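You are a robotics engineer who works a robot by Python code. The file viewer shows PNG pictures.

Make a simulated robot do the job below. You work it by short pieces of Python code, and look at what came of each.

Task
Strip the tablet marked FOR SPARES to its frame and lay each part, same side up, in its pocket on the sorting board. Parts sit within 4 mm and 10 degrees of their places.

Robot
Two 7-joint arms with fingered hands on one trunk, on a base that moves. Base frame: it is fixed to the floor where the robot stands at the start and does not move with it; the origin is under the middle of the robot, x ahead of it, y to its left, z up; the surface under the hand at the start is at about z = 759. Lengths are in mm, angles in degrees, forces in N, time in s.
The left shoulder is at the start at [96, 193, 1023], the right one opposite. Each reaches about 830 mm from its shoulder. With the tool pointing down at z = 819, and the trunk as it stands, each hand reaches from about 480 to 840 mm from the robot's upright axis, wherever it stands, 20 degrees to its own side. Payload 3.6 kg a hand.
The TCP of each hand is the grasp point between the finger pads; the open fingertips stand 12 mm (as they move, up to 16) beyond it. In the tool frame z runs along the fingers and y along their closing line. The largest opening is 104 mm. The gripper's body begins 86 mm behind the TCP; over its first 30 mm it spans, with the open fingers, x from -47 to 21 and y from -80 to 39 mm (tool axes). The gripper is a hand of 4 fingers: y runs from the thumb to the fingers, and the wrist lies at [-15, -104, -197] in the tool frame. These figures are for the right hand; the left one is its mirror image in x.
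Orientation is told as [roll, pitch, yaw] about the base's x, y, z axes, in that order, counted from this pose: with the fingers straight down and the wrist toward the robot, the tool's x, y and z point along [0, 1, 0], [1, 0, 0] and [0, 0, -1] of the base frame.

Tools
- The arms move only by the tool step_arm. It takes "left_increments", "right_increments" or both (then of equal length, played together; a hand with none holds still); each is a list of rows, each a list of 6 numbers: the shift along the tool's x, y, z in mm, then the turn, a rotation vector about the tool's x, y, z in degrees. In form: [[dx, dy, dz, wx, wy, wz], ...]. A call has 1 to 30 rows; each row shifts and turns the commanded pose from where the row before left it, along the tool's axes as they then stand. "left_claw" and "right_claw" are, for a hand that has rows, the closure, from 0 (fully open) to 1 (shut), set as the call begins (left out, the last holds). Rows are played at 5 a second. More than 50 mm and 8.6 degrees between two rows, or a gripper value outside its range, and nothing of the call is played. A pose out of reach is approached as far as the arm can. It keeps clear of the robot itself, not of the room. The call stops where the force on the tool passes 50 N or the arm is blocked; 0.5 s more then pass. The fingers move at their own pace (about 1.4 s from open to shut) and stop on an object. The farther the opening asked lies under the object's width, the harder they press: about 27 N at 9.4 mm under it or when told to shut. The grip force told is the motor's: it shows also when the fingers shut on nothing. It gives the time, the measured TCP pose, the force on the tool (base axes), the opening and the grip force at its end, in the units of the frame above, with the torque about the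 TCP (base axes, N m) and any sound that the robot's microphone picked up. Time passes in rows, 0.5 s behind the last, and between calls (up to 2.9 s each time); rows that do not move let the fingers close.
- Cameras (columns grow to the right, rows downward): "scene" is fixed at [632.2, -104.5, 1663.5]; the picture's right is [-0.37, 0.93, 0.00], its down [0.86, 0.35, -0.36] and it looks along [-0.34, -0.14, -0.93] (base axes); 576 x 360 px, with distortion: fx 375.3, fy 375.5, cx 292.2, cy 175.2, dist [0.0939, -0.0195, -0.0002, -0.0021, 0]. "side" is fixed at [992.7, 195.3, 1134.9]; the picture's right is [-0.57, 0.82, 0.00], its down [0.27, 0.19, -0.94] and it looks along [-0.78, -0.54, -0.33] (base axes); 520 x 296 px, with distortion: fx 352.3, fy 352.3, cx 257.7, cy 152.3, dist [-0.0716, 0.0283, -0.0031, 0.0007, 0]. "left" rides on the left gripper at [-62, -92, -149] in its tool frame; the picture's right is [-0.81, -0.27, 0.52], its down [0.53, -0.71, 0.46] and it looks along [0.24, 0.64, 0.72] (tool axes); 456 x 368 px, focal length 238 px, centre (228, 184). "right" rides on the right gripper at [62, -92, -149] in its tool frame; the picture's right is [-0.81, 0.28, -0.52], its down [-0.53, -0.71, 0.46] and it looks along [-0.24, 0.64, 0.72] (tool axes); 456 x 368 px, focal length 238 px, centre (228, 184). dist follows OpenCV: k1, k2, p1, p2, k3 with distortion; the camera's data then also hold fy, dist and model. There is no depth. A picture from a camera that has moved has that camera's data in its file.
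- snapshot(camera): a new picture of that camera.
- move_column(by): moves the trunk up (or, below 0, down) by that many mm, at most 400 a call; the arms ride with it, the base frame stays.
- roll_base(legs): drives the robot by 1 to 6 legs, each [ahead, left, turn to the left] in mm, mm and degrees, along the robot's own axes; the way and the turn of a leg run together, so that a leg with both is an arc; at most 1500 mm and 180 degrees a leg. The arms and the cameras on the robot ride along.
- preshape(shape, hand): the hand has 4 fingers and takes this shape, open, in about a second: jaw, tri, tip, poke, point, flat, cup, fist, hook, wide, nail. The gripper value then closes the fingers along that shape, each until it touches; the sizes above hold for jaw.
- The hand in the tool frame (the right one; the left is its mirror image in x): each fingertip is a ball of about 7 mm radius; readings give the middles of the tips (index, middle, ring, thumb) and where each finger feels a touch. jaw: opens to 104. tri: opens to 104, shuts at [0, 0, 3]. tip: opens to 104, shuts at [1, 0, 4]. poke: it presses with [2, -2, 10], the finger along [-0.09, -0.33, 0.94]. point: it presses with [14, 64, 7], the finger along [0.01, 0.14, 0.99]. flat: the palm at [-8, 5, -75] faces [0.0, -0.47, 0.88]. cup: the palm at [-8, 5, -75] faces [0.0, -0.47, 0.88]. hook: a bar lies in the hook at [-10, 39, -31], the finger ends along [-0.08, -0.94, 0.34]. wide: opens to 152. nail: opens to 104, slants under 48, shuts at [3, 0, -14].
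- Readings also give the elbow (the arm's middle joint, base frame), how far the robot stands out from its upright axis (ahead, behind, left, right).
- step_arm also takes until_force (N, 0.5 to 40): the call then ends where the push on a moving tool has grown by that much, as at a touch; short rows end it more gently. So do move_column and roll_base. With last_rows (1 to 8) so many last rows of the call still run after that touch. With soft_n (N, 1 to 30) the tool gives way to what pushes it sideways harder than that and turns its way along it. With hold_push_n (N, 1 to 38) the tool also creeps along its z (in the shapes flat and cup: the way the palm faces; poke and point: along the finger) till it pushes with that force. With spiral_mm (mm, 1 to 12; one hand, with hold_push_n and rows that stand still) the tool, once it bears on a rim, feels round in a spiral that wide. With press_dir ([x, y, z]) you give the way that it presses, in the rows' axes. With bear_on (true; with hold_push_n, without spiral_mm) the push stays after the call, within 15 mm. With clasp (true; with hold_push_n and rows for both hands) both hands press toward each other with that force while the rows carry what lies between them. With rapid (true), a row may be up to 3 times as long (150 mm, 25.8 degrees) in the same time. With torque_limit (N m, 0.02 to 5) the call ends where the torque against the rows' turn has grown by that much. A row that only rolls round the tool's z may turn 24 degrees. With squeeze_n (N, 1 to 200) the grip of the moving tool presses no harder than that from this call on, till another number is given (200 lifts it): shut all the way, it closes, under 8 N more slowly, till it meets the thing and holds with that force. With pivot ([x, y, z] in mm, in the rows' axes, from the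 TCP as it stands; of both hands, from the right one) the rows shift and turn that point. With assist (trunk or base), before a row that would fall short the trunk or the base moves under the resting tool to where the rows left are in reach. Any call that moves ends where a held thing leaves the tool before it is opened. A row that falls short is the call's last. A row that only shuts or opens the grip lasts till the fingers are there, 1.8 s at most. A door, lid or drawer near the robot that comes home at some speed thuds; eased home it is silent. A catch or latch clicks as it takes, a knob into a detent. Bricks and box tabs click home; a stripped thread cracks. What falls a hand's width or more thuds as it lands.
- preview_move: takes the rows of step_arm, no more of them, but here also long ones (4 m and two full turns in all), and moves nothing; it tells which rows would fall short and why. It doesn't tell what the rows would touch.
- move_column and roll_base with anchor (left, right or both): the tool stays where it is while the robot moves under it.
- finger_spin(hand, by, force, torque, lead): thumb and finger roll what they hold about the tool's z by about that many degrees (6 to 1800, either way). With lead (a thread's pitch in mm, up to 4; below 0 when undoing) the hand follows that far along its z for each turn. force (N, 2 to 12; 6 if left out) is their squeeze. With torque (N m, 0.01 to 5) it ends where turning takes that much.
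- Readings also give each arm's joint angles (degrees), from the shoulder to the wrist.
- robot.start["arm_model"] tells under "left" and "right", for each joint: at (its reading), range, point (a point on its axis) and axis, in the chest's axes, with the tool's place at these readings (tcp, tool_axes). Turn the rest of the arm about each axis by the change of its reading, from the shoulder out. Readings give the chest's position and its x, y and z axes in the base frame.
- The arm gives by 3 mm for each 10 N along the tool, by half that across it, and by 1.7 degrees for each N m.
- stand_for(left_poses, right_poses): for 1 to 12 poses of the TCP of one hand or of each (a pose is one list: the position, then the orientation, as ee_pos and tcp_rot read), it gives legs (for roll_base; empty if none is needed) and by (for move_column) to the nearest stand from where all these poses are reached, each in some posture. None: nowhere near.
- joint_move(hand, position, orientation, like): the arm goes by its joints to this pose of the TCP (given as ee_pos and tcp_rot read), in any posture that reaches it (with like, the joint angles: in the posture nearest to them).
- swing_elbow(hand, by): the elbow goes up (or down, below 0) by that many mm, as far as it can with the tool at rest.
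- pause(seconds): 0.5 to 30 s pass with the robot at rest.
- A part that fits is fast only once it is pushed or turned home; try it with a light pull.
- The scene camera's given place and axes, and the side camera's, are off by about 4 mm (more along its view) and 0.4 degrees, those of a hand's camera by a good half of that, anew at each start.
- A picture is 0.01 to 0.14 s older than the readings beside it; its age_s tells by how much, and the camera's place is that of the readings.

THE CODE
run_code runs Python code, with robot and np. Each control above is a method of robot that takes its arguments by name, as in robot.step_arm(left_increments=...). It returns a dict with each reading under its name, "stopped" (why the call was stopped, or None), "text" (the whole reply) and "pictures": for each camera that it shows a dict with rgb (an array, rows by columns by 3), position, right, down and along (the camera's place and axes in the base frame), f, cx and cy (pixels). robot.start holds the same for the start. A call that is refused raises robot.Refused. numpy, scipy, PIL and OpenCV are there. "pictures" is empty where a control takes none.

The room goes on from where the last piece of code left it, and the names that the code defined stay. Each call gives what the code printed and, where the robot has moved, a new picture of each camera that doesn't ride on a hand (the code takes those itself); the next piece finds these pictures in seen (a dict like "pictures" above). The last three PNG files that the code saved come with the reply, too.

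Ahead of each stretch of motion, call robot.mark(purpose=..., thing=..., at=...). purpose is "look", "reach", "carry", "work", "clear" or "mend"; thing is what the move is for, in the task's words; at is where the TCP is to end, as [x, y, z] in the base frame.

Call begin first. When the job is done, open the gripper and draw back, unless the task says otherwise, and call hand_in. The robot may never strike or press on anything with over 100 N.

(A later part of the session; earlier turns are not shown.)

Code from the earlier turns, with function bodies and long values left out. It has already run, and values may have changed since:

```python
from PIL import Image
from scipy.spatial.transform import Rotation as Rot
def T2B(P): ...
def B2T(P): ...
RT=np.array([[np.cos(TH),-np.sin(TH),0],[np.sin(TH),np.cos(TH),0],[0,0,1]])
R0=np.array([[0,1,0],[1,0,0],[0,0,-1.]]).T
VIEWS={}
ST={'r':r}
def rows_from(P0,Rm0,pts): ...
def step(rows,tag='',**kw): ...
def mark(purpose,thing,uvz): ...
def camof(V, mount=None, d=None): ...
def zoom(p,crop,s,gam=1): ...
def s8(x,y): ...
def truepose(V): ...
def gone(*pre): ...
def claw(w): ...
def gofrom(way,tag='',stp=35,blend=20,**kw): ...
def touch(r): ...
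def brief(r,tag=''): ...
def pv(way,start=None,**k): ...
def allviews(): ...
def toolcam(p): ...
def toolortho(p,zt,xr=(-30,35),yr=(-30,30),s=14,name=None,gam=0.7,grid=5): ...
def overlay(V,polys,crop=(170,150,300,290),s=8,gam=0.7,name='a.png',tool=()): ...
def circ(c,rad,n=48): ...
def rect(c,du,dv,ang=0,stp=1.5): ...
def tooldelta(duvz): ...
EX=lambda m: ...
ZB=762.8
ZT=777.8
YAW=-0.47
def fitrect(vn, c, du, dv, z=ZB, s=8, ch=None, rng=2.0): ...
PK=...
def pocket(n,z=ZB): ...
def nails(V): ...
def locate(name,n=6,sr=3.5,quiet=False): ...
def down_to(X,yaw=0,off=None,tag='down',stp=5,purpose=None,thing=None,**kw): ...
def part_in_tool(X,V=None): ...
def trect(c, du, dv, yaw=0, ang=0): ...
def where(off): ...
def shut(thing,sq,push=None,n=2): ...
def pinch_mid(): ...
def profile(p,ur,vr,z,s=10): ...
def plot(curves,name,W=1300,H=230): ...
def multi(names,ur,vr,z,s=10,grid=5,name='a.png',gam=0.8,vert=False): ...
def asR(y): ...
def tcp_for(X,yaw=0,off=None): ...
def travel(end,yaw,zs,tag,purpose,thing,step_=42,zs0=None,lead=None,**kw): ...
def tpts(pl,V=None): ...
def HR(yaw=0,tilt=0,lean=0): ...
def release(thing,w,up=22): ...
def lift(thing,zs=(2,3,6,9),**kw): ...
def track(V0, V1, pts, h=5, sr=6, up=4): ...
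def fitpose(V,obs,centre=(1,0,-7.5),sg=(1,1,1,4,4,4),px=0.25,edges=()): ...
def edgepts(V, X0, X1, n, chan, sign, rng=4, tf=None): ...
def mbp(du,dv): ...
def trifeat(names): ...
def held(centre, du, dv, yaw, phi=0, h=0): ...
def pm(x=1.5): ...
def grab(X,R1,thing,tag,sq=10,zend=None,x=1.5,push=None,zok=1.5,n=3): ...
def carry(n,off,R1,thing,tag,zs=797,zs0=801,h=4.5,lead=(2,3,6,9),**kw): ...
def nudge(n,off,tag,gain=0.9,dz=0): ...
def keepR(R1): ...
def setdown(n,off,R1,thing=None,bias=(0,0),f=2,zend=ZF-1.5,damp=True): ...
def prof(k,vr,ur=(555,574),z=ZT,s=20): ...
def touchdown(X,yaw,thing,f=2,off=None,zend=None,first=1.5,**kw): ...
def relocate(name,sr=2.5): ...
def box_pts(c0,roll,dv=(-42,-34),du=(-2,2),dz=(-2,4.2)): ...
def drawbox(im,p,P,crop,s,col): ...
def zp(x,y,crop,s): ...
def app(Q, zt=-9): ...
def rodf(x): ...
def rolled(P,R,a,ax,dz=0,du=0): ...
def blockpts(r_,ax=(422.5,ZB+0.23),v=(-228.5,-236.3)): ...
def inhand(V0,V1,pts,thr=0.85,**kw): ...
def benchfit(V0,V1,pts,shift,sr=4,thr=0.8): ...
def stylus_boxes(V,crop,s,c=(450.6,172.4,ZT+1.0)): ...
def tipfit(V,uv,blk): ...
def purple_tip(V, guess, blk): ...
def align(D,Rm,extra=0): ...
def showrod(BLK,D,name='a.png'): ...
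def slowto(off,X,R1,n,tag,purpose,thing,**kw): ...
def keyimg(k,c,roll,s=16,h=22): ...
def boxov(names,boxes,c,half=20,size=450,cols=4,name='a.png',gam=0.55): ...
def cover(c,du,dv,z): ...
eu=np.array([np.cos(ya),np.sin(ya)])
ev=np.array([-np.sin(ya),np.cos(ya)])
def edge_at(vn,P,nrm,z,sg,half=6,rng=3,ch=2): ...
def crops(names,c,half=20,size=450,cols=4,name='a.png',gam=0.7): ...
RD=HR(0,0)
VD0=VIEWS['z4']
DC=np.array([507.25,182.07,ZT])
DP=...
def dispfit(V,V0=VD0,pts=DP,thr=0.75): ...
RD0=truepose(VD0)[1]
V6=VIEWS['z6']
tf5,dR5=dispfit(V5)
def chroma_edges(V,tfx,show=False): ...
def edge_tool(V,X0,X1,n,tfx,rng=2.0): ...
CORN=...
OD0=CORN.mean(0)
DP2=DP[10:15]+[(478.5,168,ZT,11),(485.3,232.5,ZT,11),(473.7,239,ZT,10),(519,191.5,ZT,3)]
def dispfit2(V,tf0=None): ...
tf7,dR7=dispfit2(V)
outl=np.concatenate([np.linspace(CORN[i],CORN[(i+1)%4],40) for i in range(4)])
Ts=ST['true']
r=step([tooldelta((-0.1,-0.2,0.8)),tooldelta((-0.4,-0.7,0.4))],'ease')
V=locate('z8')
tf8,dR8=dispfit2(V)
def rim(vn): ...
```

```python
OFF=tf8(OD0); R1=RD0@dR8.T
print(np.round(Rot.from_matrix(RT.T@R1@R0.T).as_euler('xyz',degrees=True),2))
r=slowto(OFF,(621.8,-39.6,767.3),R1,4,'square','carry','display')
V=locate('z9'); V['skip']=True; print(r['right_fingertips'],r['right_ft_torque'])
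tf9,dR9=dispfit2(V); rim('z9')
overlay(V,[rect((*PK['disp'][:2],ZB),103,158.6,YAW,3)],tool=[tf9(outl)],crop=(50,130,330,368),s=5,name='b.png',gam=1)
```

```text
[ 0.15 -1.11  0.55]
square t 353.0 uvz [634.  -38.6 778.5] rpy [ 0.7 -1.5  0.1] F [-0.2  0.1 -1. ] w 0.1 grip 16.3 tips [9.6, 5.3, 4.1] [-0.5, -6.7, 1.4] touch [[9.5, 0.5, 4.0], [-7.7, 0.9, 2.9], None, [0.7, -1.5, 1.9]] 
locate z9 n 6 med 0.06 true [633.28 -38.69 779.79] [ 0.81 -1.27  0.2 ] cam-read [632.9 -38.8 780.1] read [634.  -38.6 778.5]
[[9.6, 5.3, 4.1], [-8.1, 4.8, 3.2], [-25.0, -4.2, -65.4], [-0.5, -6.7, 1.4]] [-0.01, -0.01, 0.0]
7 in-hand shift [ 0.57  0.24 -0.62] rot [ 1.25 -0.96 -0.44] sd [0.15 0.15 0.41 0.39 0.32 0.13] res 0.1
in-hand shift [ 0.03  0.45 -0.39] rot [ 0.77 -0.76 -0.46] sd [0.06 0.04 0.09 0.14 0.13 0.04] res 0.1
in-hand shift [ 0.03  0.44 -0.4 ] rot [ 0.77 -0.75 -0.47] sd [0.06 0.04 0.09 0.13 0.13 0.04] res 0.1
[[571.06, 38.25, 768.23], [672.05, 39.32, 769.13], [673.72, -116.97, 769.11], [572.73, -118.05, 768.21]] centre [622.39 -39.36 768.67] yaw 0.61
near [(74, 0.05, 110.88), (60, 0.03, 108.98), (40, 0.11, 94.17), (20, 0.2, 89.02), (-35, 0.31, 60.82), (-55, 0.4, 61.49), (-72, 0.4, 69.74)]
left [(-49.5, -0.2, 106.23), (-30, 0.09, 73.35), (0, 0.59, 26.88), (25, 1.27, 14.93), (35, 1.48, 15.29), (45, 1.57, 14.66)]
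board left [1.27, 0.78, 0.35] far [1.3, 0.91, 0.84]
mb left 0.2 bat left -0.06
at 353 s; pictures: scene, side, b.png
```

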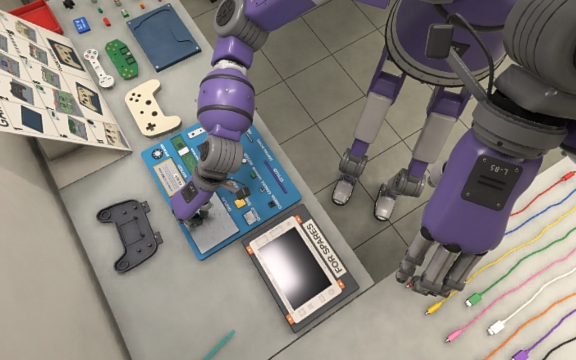

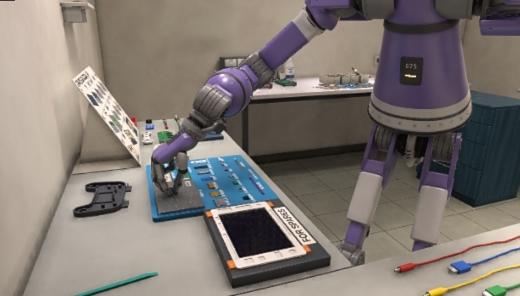

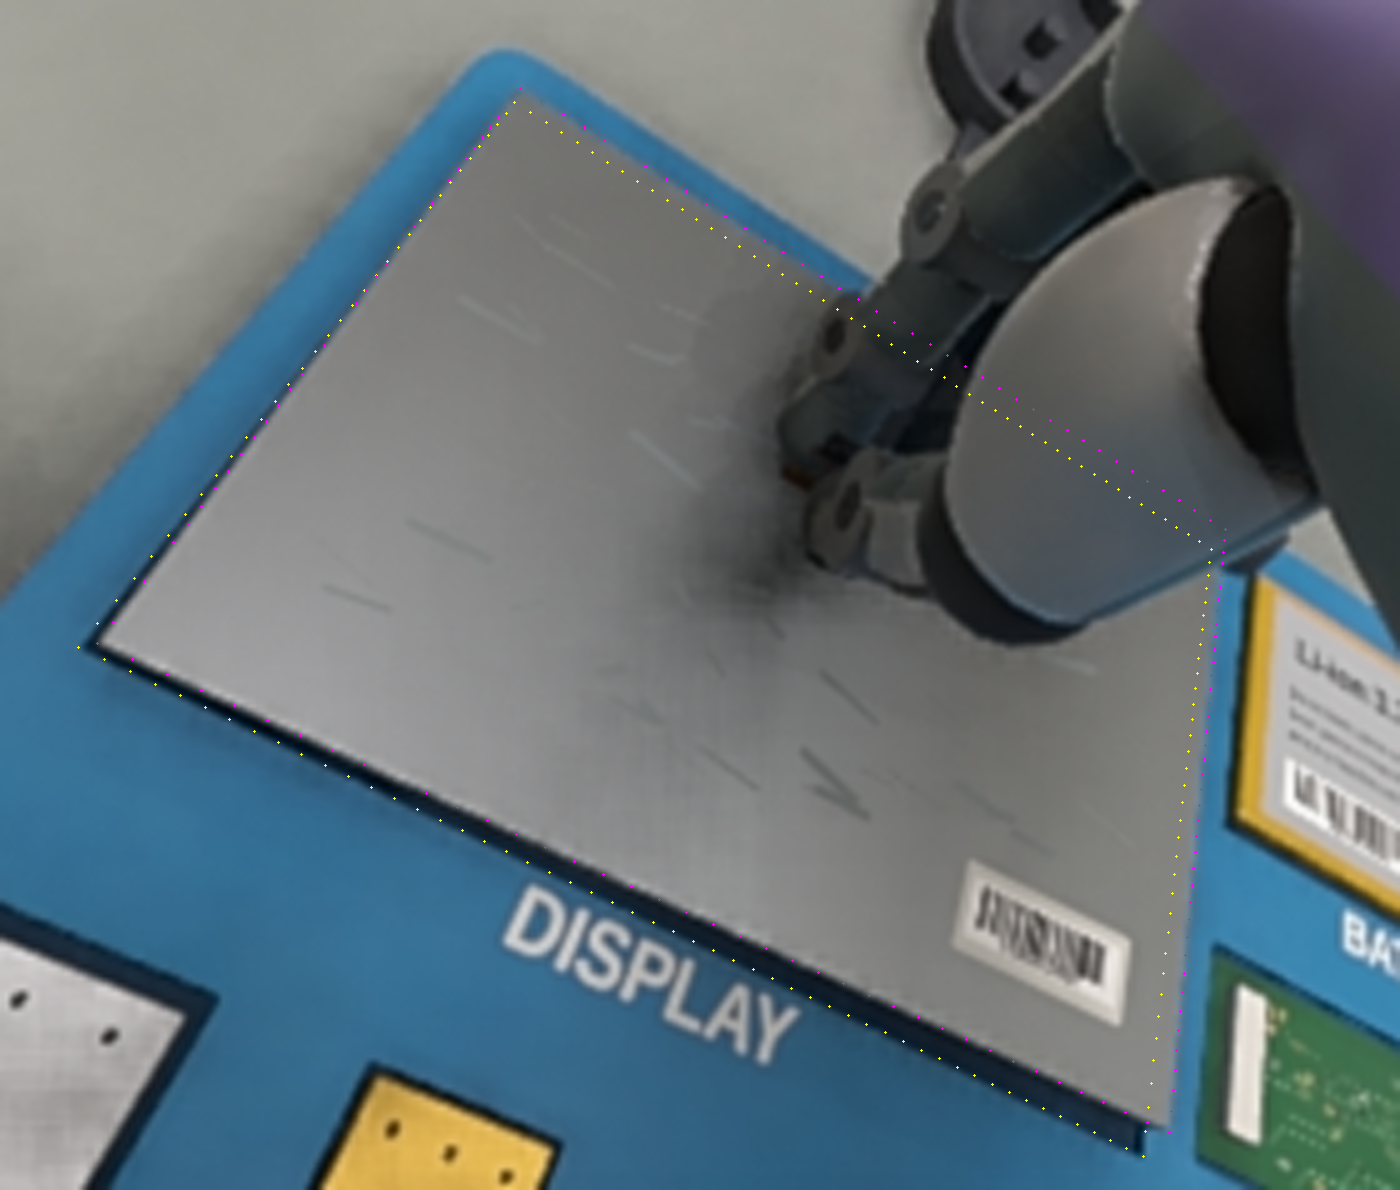

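```python
OFF=tf9(OD0); R1=Rot.from_euler('z',-1.25,degrees=True).as_matrix()@ST['true'][1]
r=slowto(OFF,(621.95,-39.5,767.6),R1,3,'square','carry','display')
V=locate('z10'); V['skip']=True; print(r['right_fingertips'],r['right_ft_torque'])
tf10,dR10=dispfit2(V); rim('z10')
overlay(V,[rect((*PK['disp'][:2],ZB),103,158.6,YAW,3)],tool=[tf10(outl)],crop=(50,130,330,368),s=5,name='b.png',gam=1)
```

```text
square t 353.9 uvz [633.5 -38.3 778.2] rpy [ 0.1 -1.6 -0.7] F [-0.4  0.6 -1.4] w 0.1 grip 16.0 tips [8.9, 5.6, 4.4] [0.1, -5.9, 4.1] touch [[8.9, 1.2, 4.1], [-7.9, 1.4, 3.2], None, [0.9, -1.9, 2.8]] 
locate z10 n 6 med 0.1 true [633.   -40.03 778.44] [ 0.23 -1.55 -0.68] cam-read [633.1 -40.1 777.5] read [633.5 -38.3 778.2]
[[8.9, 5.6, 4.4], [-8.1, 4.8, 3.2], [-25.0, -4.2, -65.4], [0.1, -5.9, 4.1]] [0.01, -0.02, -0.01]
7 in-hand shift [-0.03  0.38 -0.42] rot [ 1.26 -0.94  0.61] sd [0.13 0.15 0.4  0.4  0.31 0.13] res 0.09
in-hand shift [-0.18  0.47 -0.44] rot [ 1.25 -0.72  0.62] sd [0.06 0.04 0.09 0.13 0.13 0.04] res 0.07
in-hand shift [-0.18  0.47 -0.43] rot [ 1.29 -0.7   0.61] sd [0.06 0.04 0.09 0.13 0.13 0.04] res 0.07
[[573.45, 38.68, 766.47], [674.42, 36.3, 766.94], [670.72, -119.95, 768.34], [569.75, -117.56, 767.87]] centre [622.08 -40.63 767.4 ] yaw -1.36
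near [(74, 0.1, 91.91), (60, 0.16, 85.26), (40, 0.19, 91.43), (20, 0.2, 88.09), (-35, 0.24, 69.64), (-55, 0.2, 74.12), (-72, 0.31, 84.37)]
left [(-49.5, -0.23, 96.51), (-30, -0.22, 96.86), (0, -0.31, 91.79), (25, -0.31, 84.08), (35, -0.32, 78.87), (45, -0.35, 69.16)]
board left [1.21, 0.66, 0.32] far [1.31, 0.95, 0.79]
mb left 0.2 bat left -0.04
at 354 s; pictures: scene, side, b.png
```

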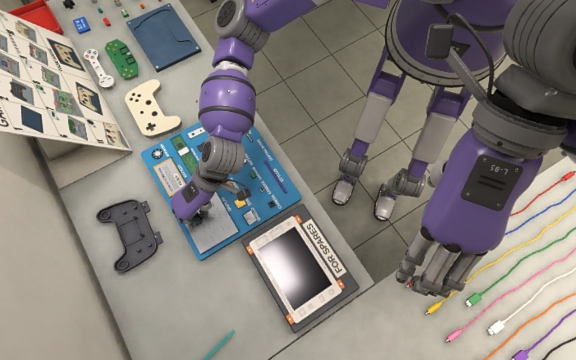

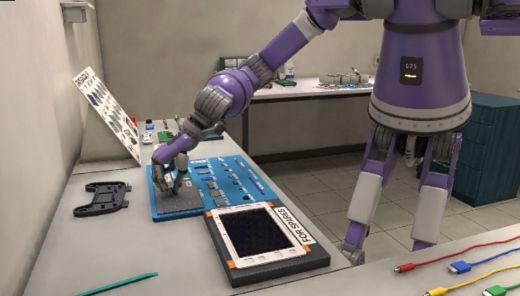

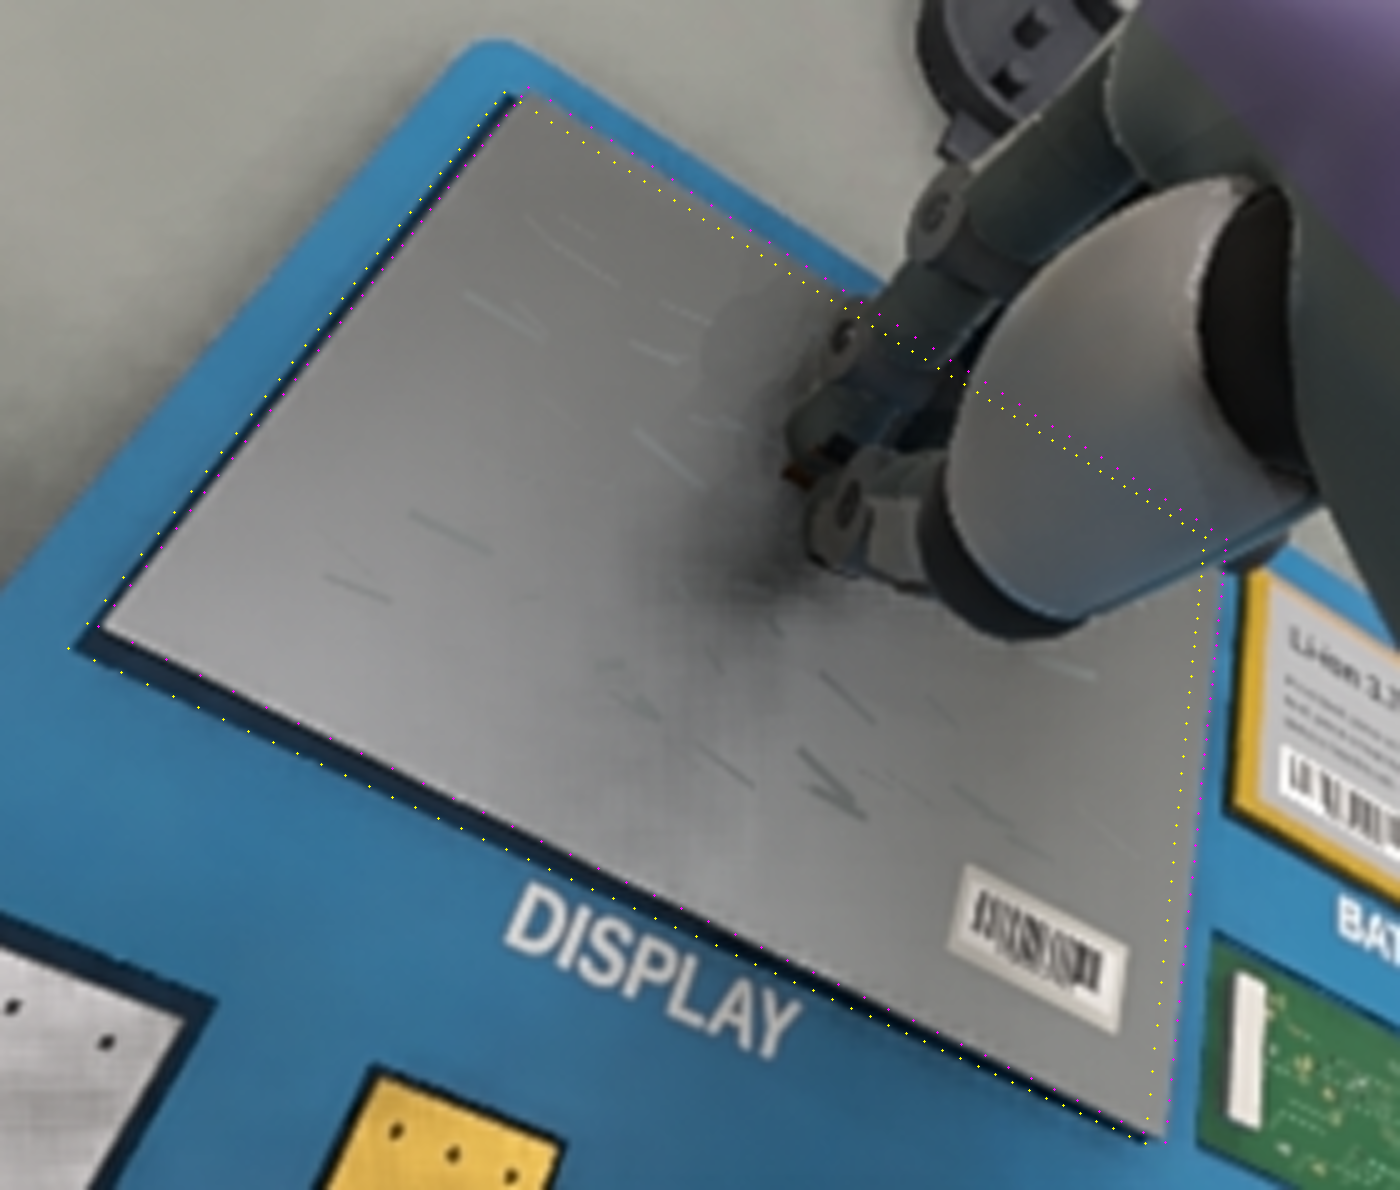

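```python
dRm=Rot.from_rotvec(np.radians([1.1,-0.72,0.15])).as_matrix()
R1=Rot.from_rotvec(np.radians(-4)*T2B([0,1,0])).as_matrix()@RD0@dRm.T
NM=(tf10(CORN[0])+tf10(CORN[3]))/2*0.6+(tf9(CORN[0])+tf9(CORN[3]))/2*0.4
print(where(NM))
r=slowto(NM,(572.7,-39.6,763.2),R1,5,'tip','carry','display',until_force=3)
V=locate('z11'); V['skip']=True; print(r['right_fingertips'],r['right_ft_torque'])
tf11,dR11=dispfit2(V); rim('z11')
overlay(V,[rect((*PK['disp'][:2],ZB),103,158.6,YAW,3)],tool=[tf11(outl)],crop=(50,130,330,368),s=5,name='b.png',gam=1)
```

```text
[571.62 -39.82 766.94]
tip t 355.0 uvz [631.9 -38.3 777.9] rpy [ 0.8 -4.7 -0.6] F [ 0.2  0.5 -0.3] w 0.1 grip 15.4 tips [8.9, 5.6, 4.4] [0.1, -5.9, 4.1] touch [[8.9, 1.3, 2.9], [-8.5, 0.3, 3.0], None, [1.5, -3.6, 2.2]] 
locate z11 n 6 med 0.06 true [632.58 -39.   777.68] [ 0.85 -4.49 -0.6 ] cam-read [633.  -39.5 777.7] read [631.9 -38.3 777.9]
[[8.9, 5.6, 4.4], [-8.1, 4.8, 3.2], [-25.0, -4.2, -65.4], [0.1, -5.9, 4.1]] [-0.02, -0.02, -0.03]
7 in-hand shift [ 0.38  0.12 -0.94] rot [ 1.74 -0.49  0.25] sd [0.18 0.17 0.49 0.46 0.33 0.14] res 0.13
in-hand shift [-0.33  0.53 -0.15] rot [ 1.55 -0.58  0.42] sd [0.06 0.04 0.09 0.13 0.13 0.04] res 0.09
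in-hand shift [-0.33  0.53 -0.15] rot [ 1.54 -0.59  0.42] sd [0.06 0.04 0.09 0.13 0.13 0.04] res 0.09
[[573.31, 39.41, 763.59], [674.16, 37.53, 768.78], [671.28, -118.75, 768.15], [570.43, -116.87, 762.96]] centre [622.29 -39.67 765.87] yaw -1.06
near [(74, 0.28, 98.99), (60, 0.29, 98.37), (40, 0.29, 97.25), (20, 0.27, 94.24), (-35, 0.24, 82.45), (-55, 0.29, 97.93), (-72, 0.36, 108.32)]
left [(-49.5, -0.18, 99.93), (-30, 0.06, 77.67), (0, 0.08, 62.0), (25, 0.11, 57.17), (35, 0.12, 59.95), (45, 0.05, 55.17)]
board left [1.15, 0.71, 0.27] far [0.82, 0.56, 0.36]
mb left 0.27 bat left 0.27
at 355 s; pictures: scene, side, b.png
```

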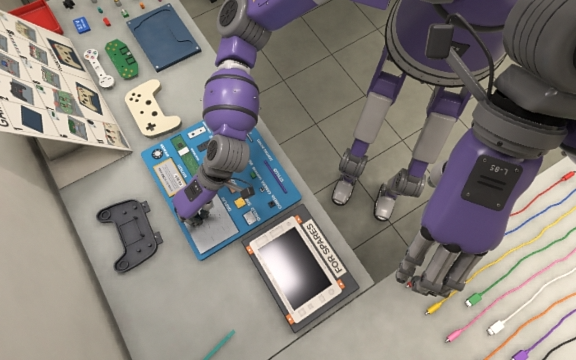

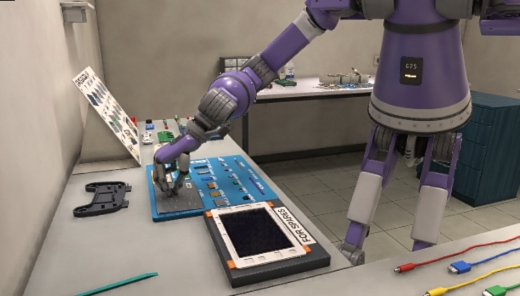

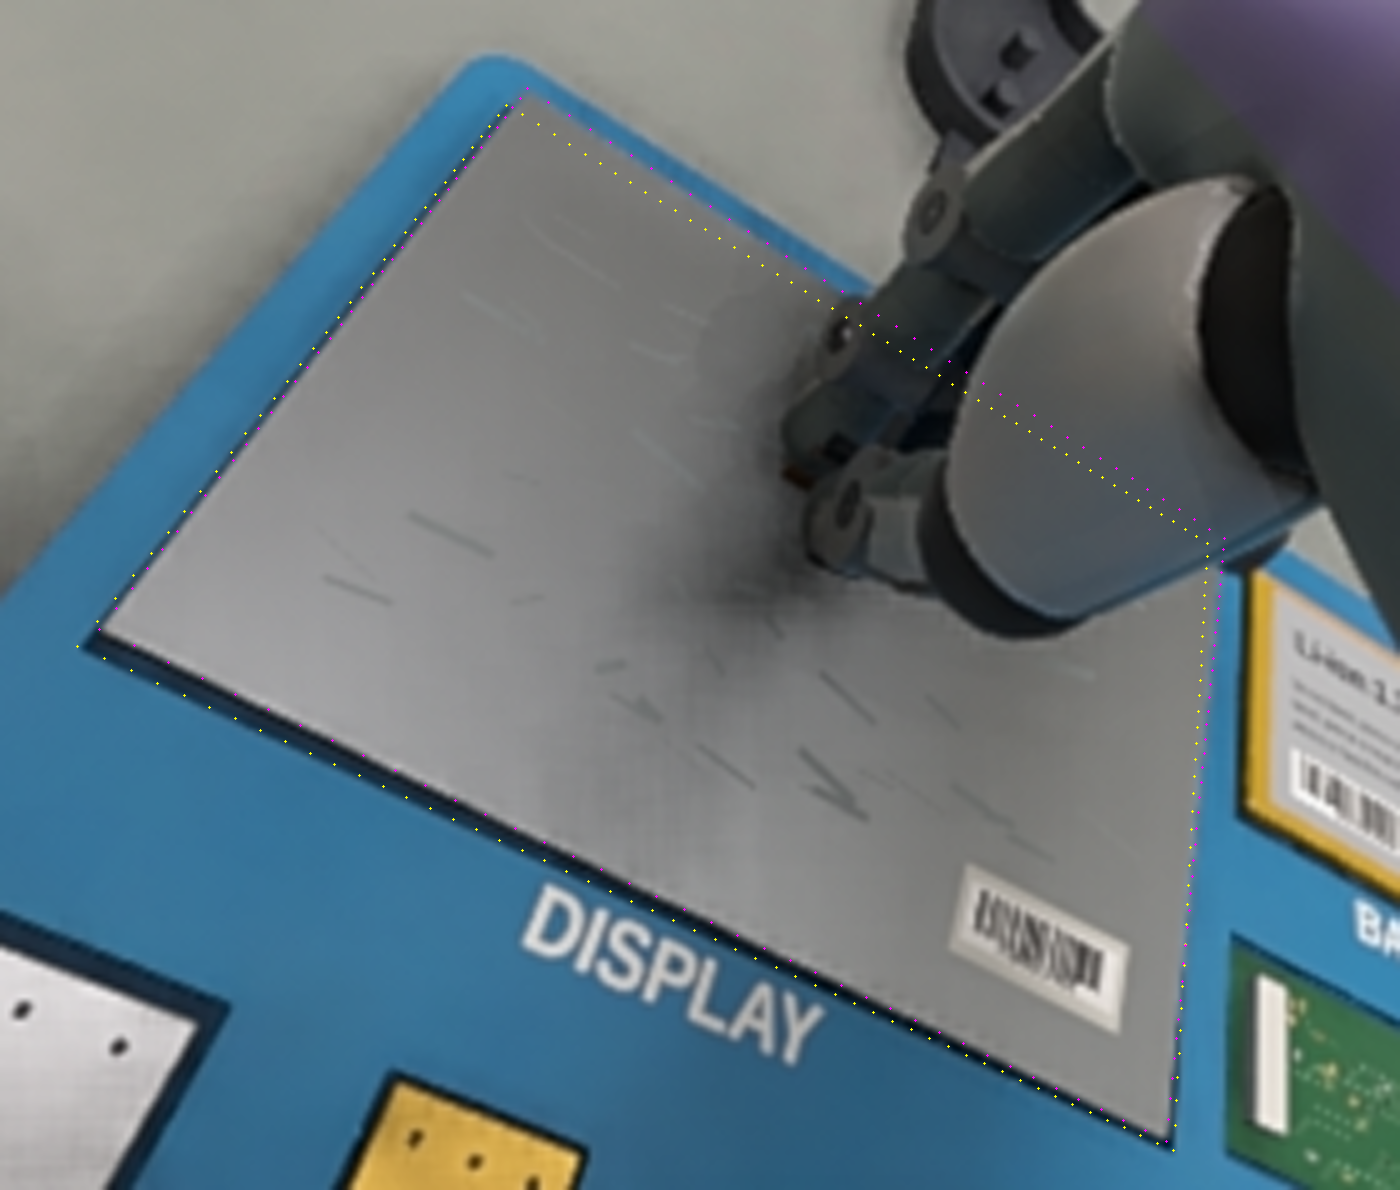

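```python
NM=(tf11(CORN[0])+tf11(CORN[3]))/2; P0,Rm0=ST['true']; c0=where(NM); print(c0)
tgt=np.array([570.45,-39.0,763.1]); pts=[]
for f in (0.3,0.7,1.0): pts.append((T2B(c0+(tgt-c0)*f)-Rm0@NM,Rm0))
for a in (0.6,1.4,2.2,2.9,3.4):
    Rk=Rot.from_rotvec(np.radians(a)*T2B([0,1,0])).as_matrix()@Rot.from_euler('z',0.12*a,degrees=True).as_matrix()@Rm0
    pts.append((T2B(tgt)-Rk@NM,Rk))
mark('carry','display',B2T(pts[-1][0]))
r=step(rows_from(P0,Rm0,pts),'lay',until_force=4)
V=locate('z12'); V['skip']=True; print(r['right_fingertips'],r['right_ft_torque'])
tf12,dR12=dispfit2(V); rim('z12')
overlay(V,[rect((*PK['disp'][:2],ZB),103,158.6,YAW,3)],tool=[tf12(outl)],crop=(50,130,330,368),s=5,name='b.png',gam=1)
```

```text
[571.87 -38.73 763.27]
lay t 356.9 uvz [632.5 -37.9 774.8] rpy [ 0.8 -1.6 -0.1] F [ 0.1 -0.1  1.1] w 0.1 grip 16.2 tips [8.9, 5.6, 4.4] [0.1, -5.9, 4.1] touch [[9.1, 1.7, 4.3], [-8.1, 0.7, 3.4], None, [0.8, -2.6, 4.0]] 
locate z12 n 7 med 0.05 true [632.47 -37.96 775.24] [ 1.02 -1.47 -0.11] cam-read [631.5 -38.1 774.9] read [632.5 -37.9 774.8]
[[8.9, 5.6, 4.4], [-8.1, 4.8, 3.2], [-25.0, -4.2, -65.4], [0.1, -5.9, 4.1]] [0.0, 0.0, 0.02]
7 in-hand shift [-0.09  0.42 -0.13] rot [ 1.4  -0.89  0.46] sd [0.12 0.13 0.35 0.36 0.31 0.12] res 0.07
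in-hand shift [-0.38  0.61  0.3 ] rot [ 1.49 -0.85  0.51] sd [0.06 0.04 0.09 0.13 0.13 0.04] res 0.07
in-hand shift [-0.38  0.61  0.29] rot [ 1.48 -0.85  0.51] sd [0.06 0.04 0.09 0.13 0.13 0.04] res 0.07
[[572.11, 39.98, 763.71], [673.1, 38.81, 763.69], [671.28, -117.48, 763.35], [570.28, -116.31, 763.37]] centre [621.69 -38.75 763.53] yaw -0.67
near [(74, 0.05, 112.86), (60, 0.08, 110.89), (40, 0.13, 115.31), (20, 0.13, 114.19), (-35, 0.32, 89.82), (-55, 0.41, 104.64), (-72, 0.43, 115.6)]
left [(-49.5, 0.58, 42.61), (-30, 0.61, 37.92), (0, 0.59, 45.65), (25, 0.57, 43.4), (35, 0.51, 45.13), (45, 0.43, 51.13)]
board left [1.51, 1.04, 0.63] far [1.49, 1.3, 0.94]
mb left 0.07 bat left 0.07
at 357 s; pictures: scene, side, b.png
```

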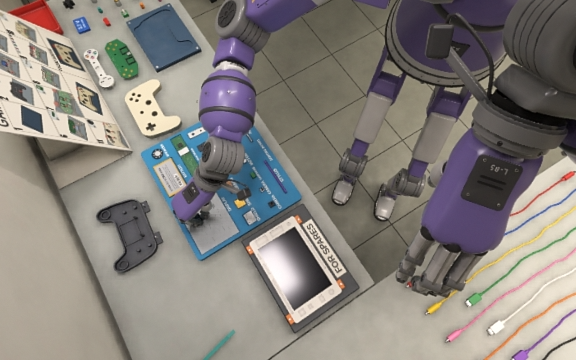

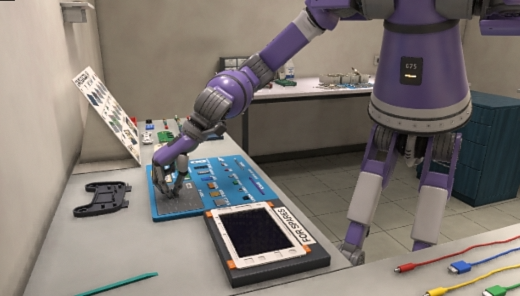

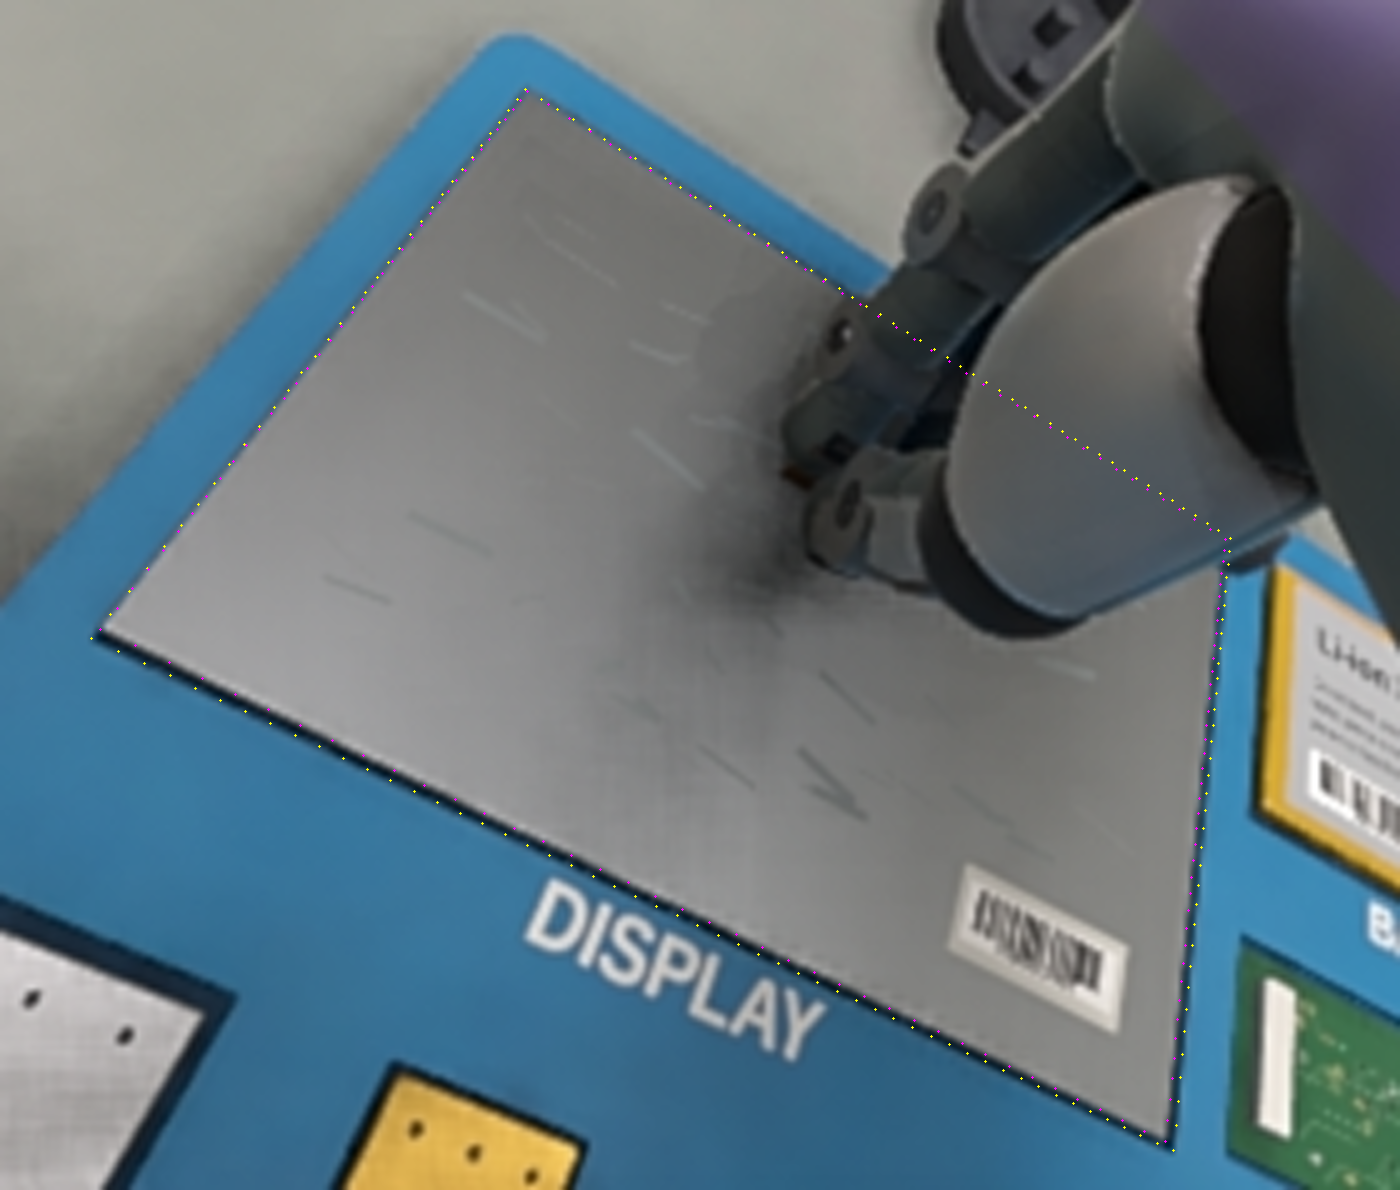

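```python
mark('clear','display',B2T(ST['true'][0])+[0,0,34])
rows=[tooldelta((0,0,z)) for z in (0.3,0.4,0.8,6,13,13)]
r=step(rows,'release',right_claw=claw(24))
V=locate('z13')
overlay(V,[rect((*PK['disp'][:2],ZB),103,158.6,YAW,3)],crop=(0,100,456,368),s=3,name='b.png',gam=1)
multi(['z13'],(505,690),(-180,55),ZB,s=6,grid=10,name='a.png')
```

```text
release t 359.5 uvz [632.  -37.4 808.7] rpy [ 0.9 -1.6 -0.1] F [-0.1 -0.2 -0.2] w 21.8 grip 0.1 tips [8.7, 18.0, 3.4] [-0.1, -19.3, 2.7] touch None 
locate z13 n 7 med 0.09 true [631.92 -37.74 808.29] [ 0.96 -1.52 -0.14] cam-read [631.6 -37.7 807.6] read [632.  -37.4 808.7]
at 360 s; pictures: scene, side, b.png, a.png
```

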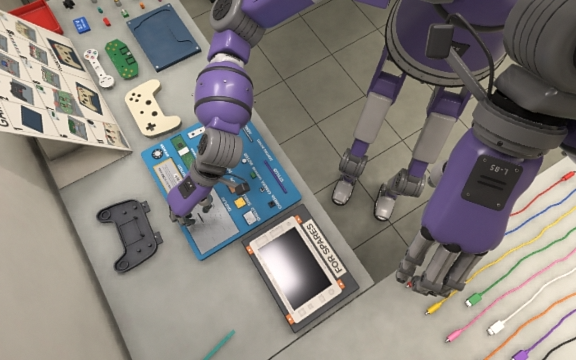

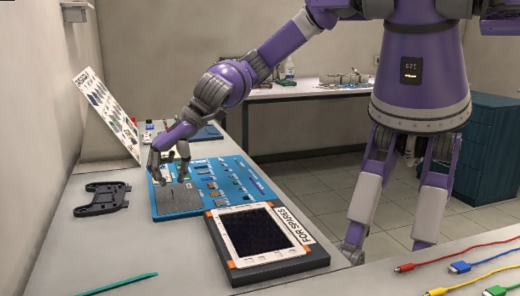

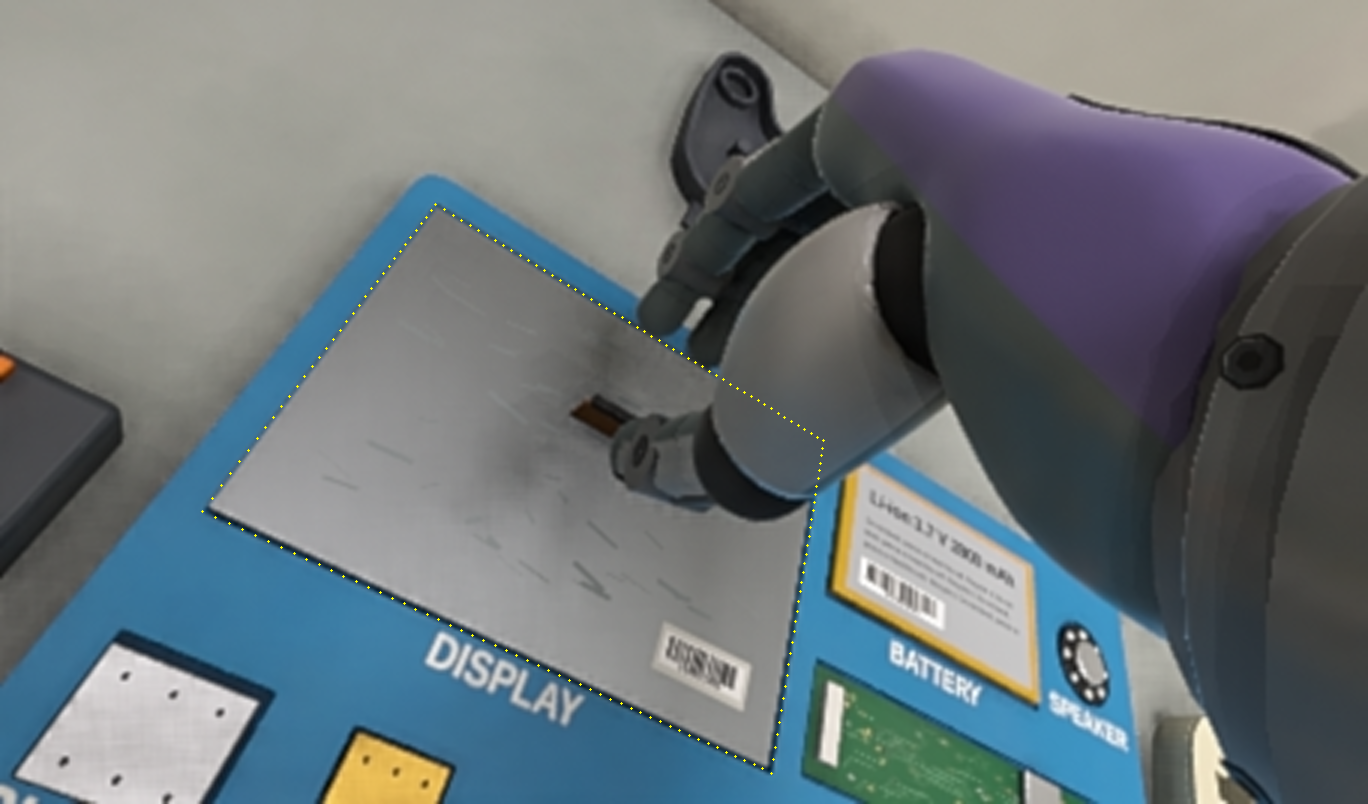

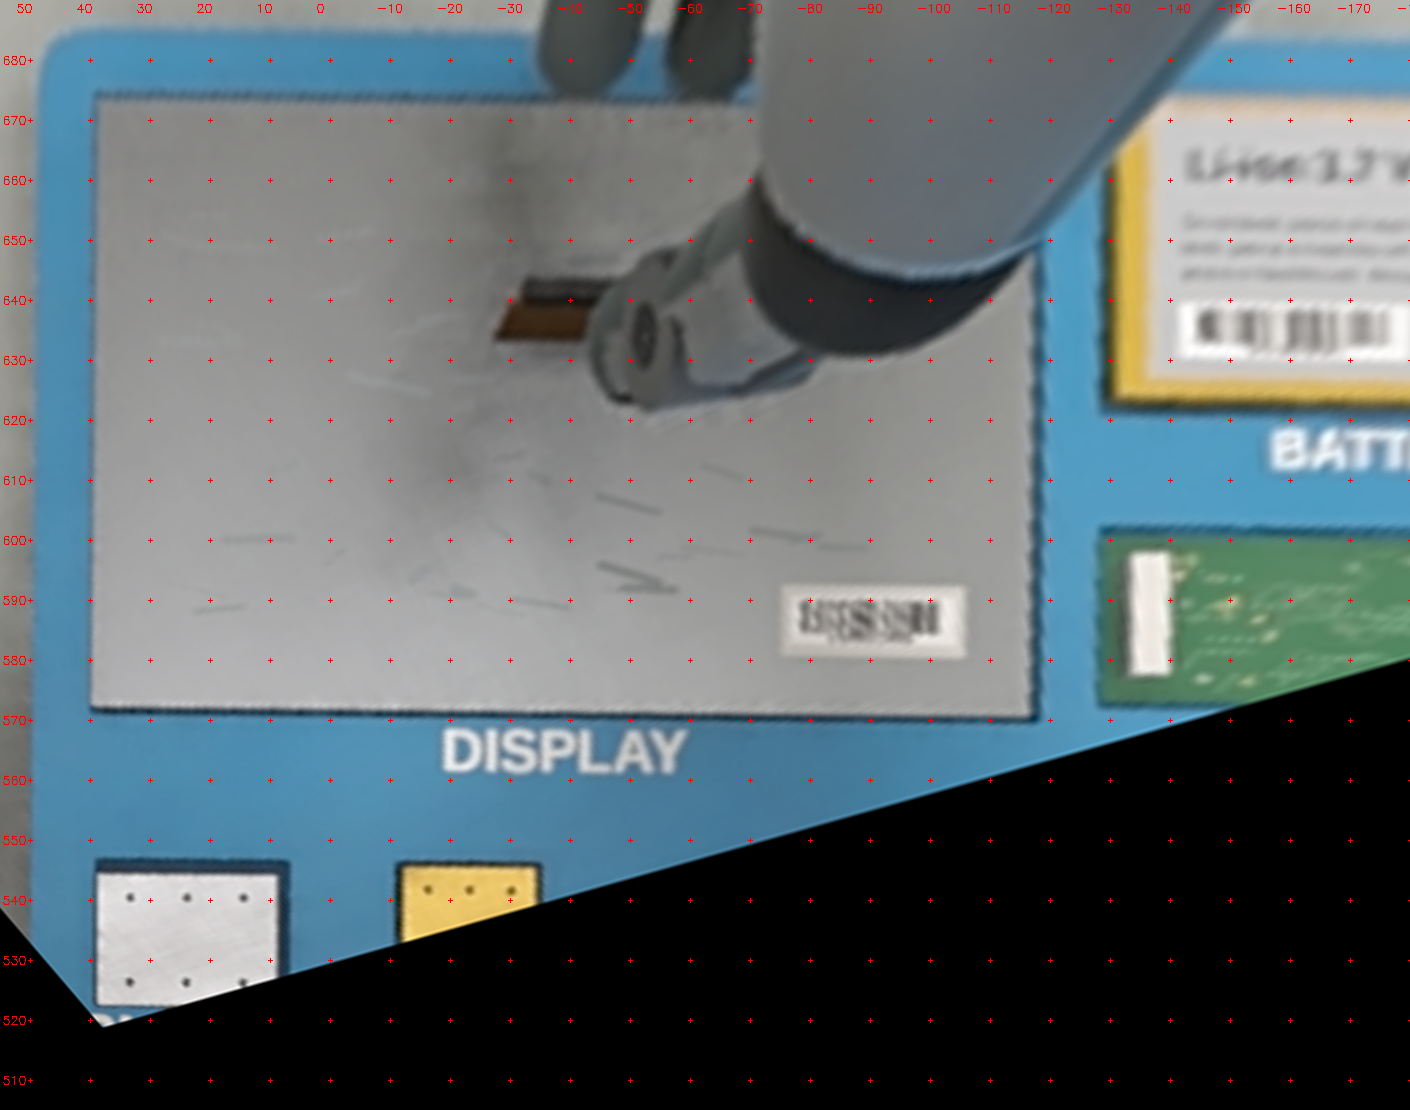

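```python
r=travel((585,-160,828),RD,828,'back','clear','display',zs0=818,right_claw=claw(60))
V=locate('z14')
Image.fromarray(zoom(V['p'],(0,100,456,368),3,1)).save('b.png')
multi(['z14'],(505,560),(-225,-100),ZB,s=12,grid=5,name='a.png')
```

```text
back t 361.1 uvz [ 586.9 -159.7  828.1] rpy [ 0.1 -0.2 -0.4] F [ 0.3 -0.1 -0.9] w 58.9 grip 0.1 tips [8.7, 35.8, 4.9] [0.9, -37.3, 2.7] touch None 
locate z14 n 10 med 0.09 true [ 585.05 -160.6   827.27] [ 0.1  -0.1  -0.43] cam-read [ 584.9 -160.8  826.6] read [ 586.9 -159.7  828.1]
at 361 s; pictures: scene, side, b.png, a.png
```

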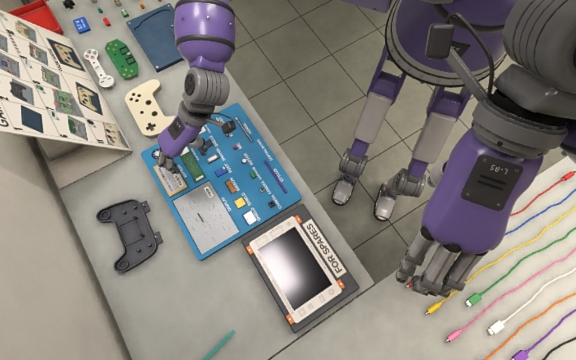

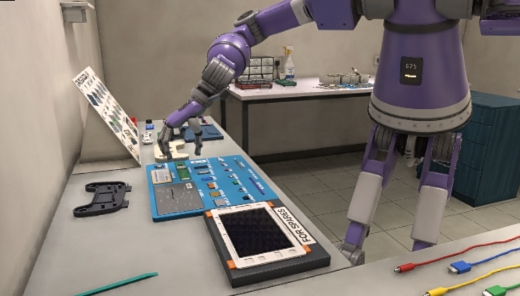

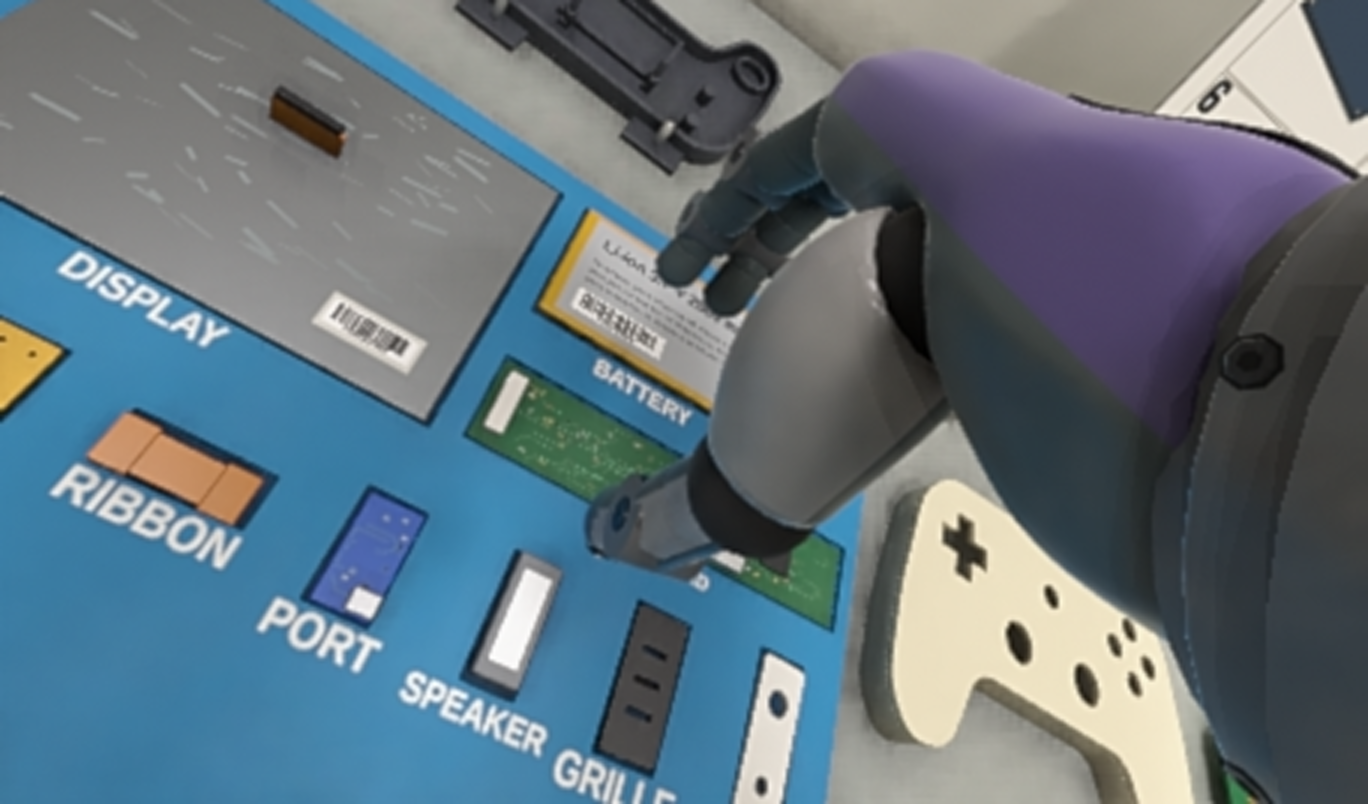

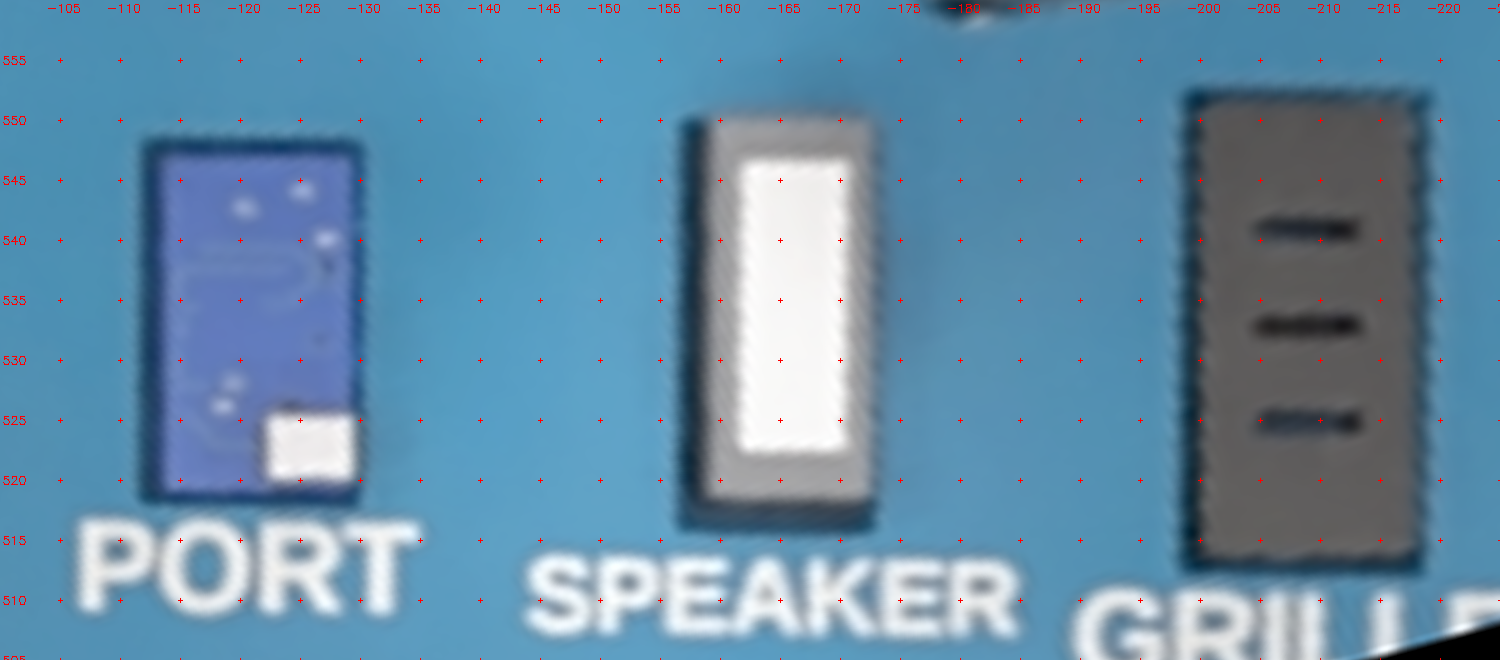

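```python
for vn in ('y1','z14'):
    print(vn,np.round(B2T(camof(VIEWS[vn])['position'])))
    for u in ((525,529,533) if vn=='y1' else (525,529,533,538,544)):
        vL=-158.5 if vn=='y1' else -161.6; vR=-168 if vn=='y1' else -170.6
        a=edge_at(vn,(u,vL),(0,1),ZB,-1,half=1.2,rng=1.2,ch=0); b=edge_at(vn,(u,vR),(0,-1),ZB,-1,half=1.2,rng=1.2,ch=0)
        print('  u',u,round(vL+a[0],2),round(vR-b[0],2),'mid',round((vL+a[0]+vR-b[0])/2,2))
names=list(VIEWS); print(names[names.index('b1'):names.index('b1')+14])
multi(['z13','z14','z6'],(612,682),(-235,-120),765.5,s=5,grid=10,name='a.png')
```

```text
y1 [ 473. -258.  929.]
  u 525 -158.6 -167.93 mid -163.26
  u 529 -158.66 -168.0 mid -163.33
  u 533 -158.54 -168.06 mid -163.3
z14 [ 491. -100.  976.]
  u 525 -161.6 -170.45 mid -166.03
  u 529 -161.59 -170.5 mid -166.04
  u 533 -161.68 -170.54 mid -166.11
  u 538 -161.73 -170.58 mid -166.16
  u 544 -161.77 -170.63 mid -166.2
['b1', 'b2', 'b3', 'b4', 'b5', 'b6', 'b7', 't1', 't2', 't3', 't4', 't5', 't6', 't7']
at 361 s; pictures: a.png
```

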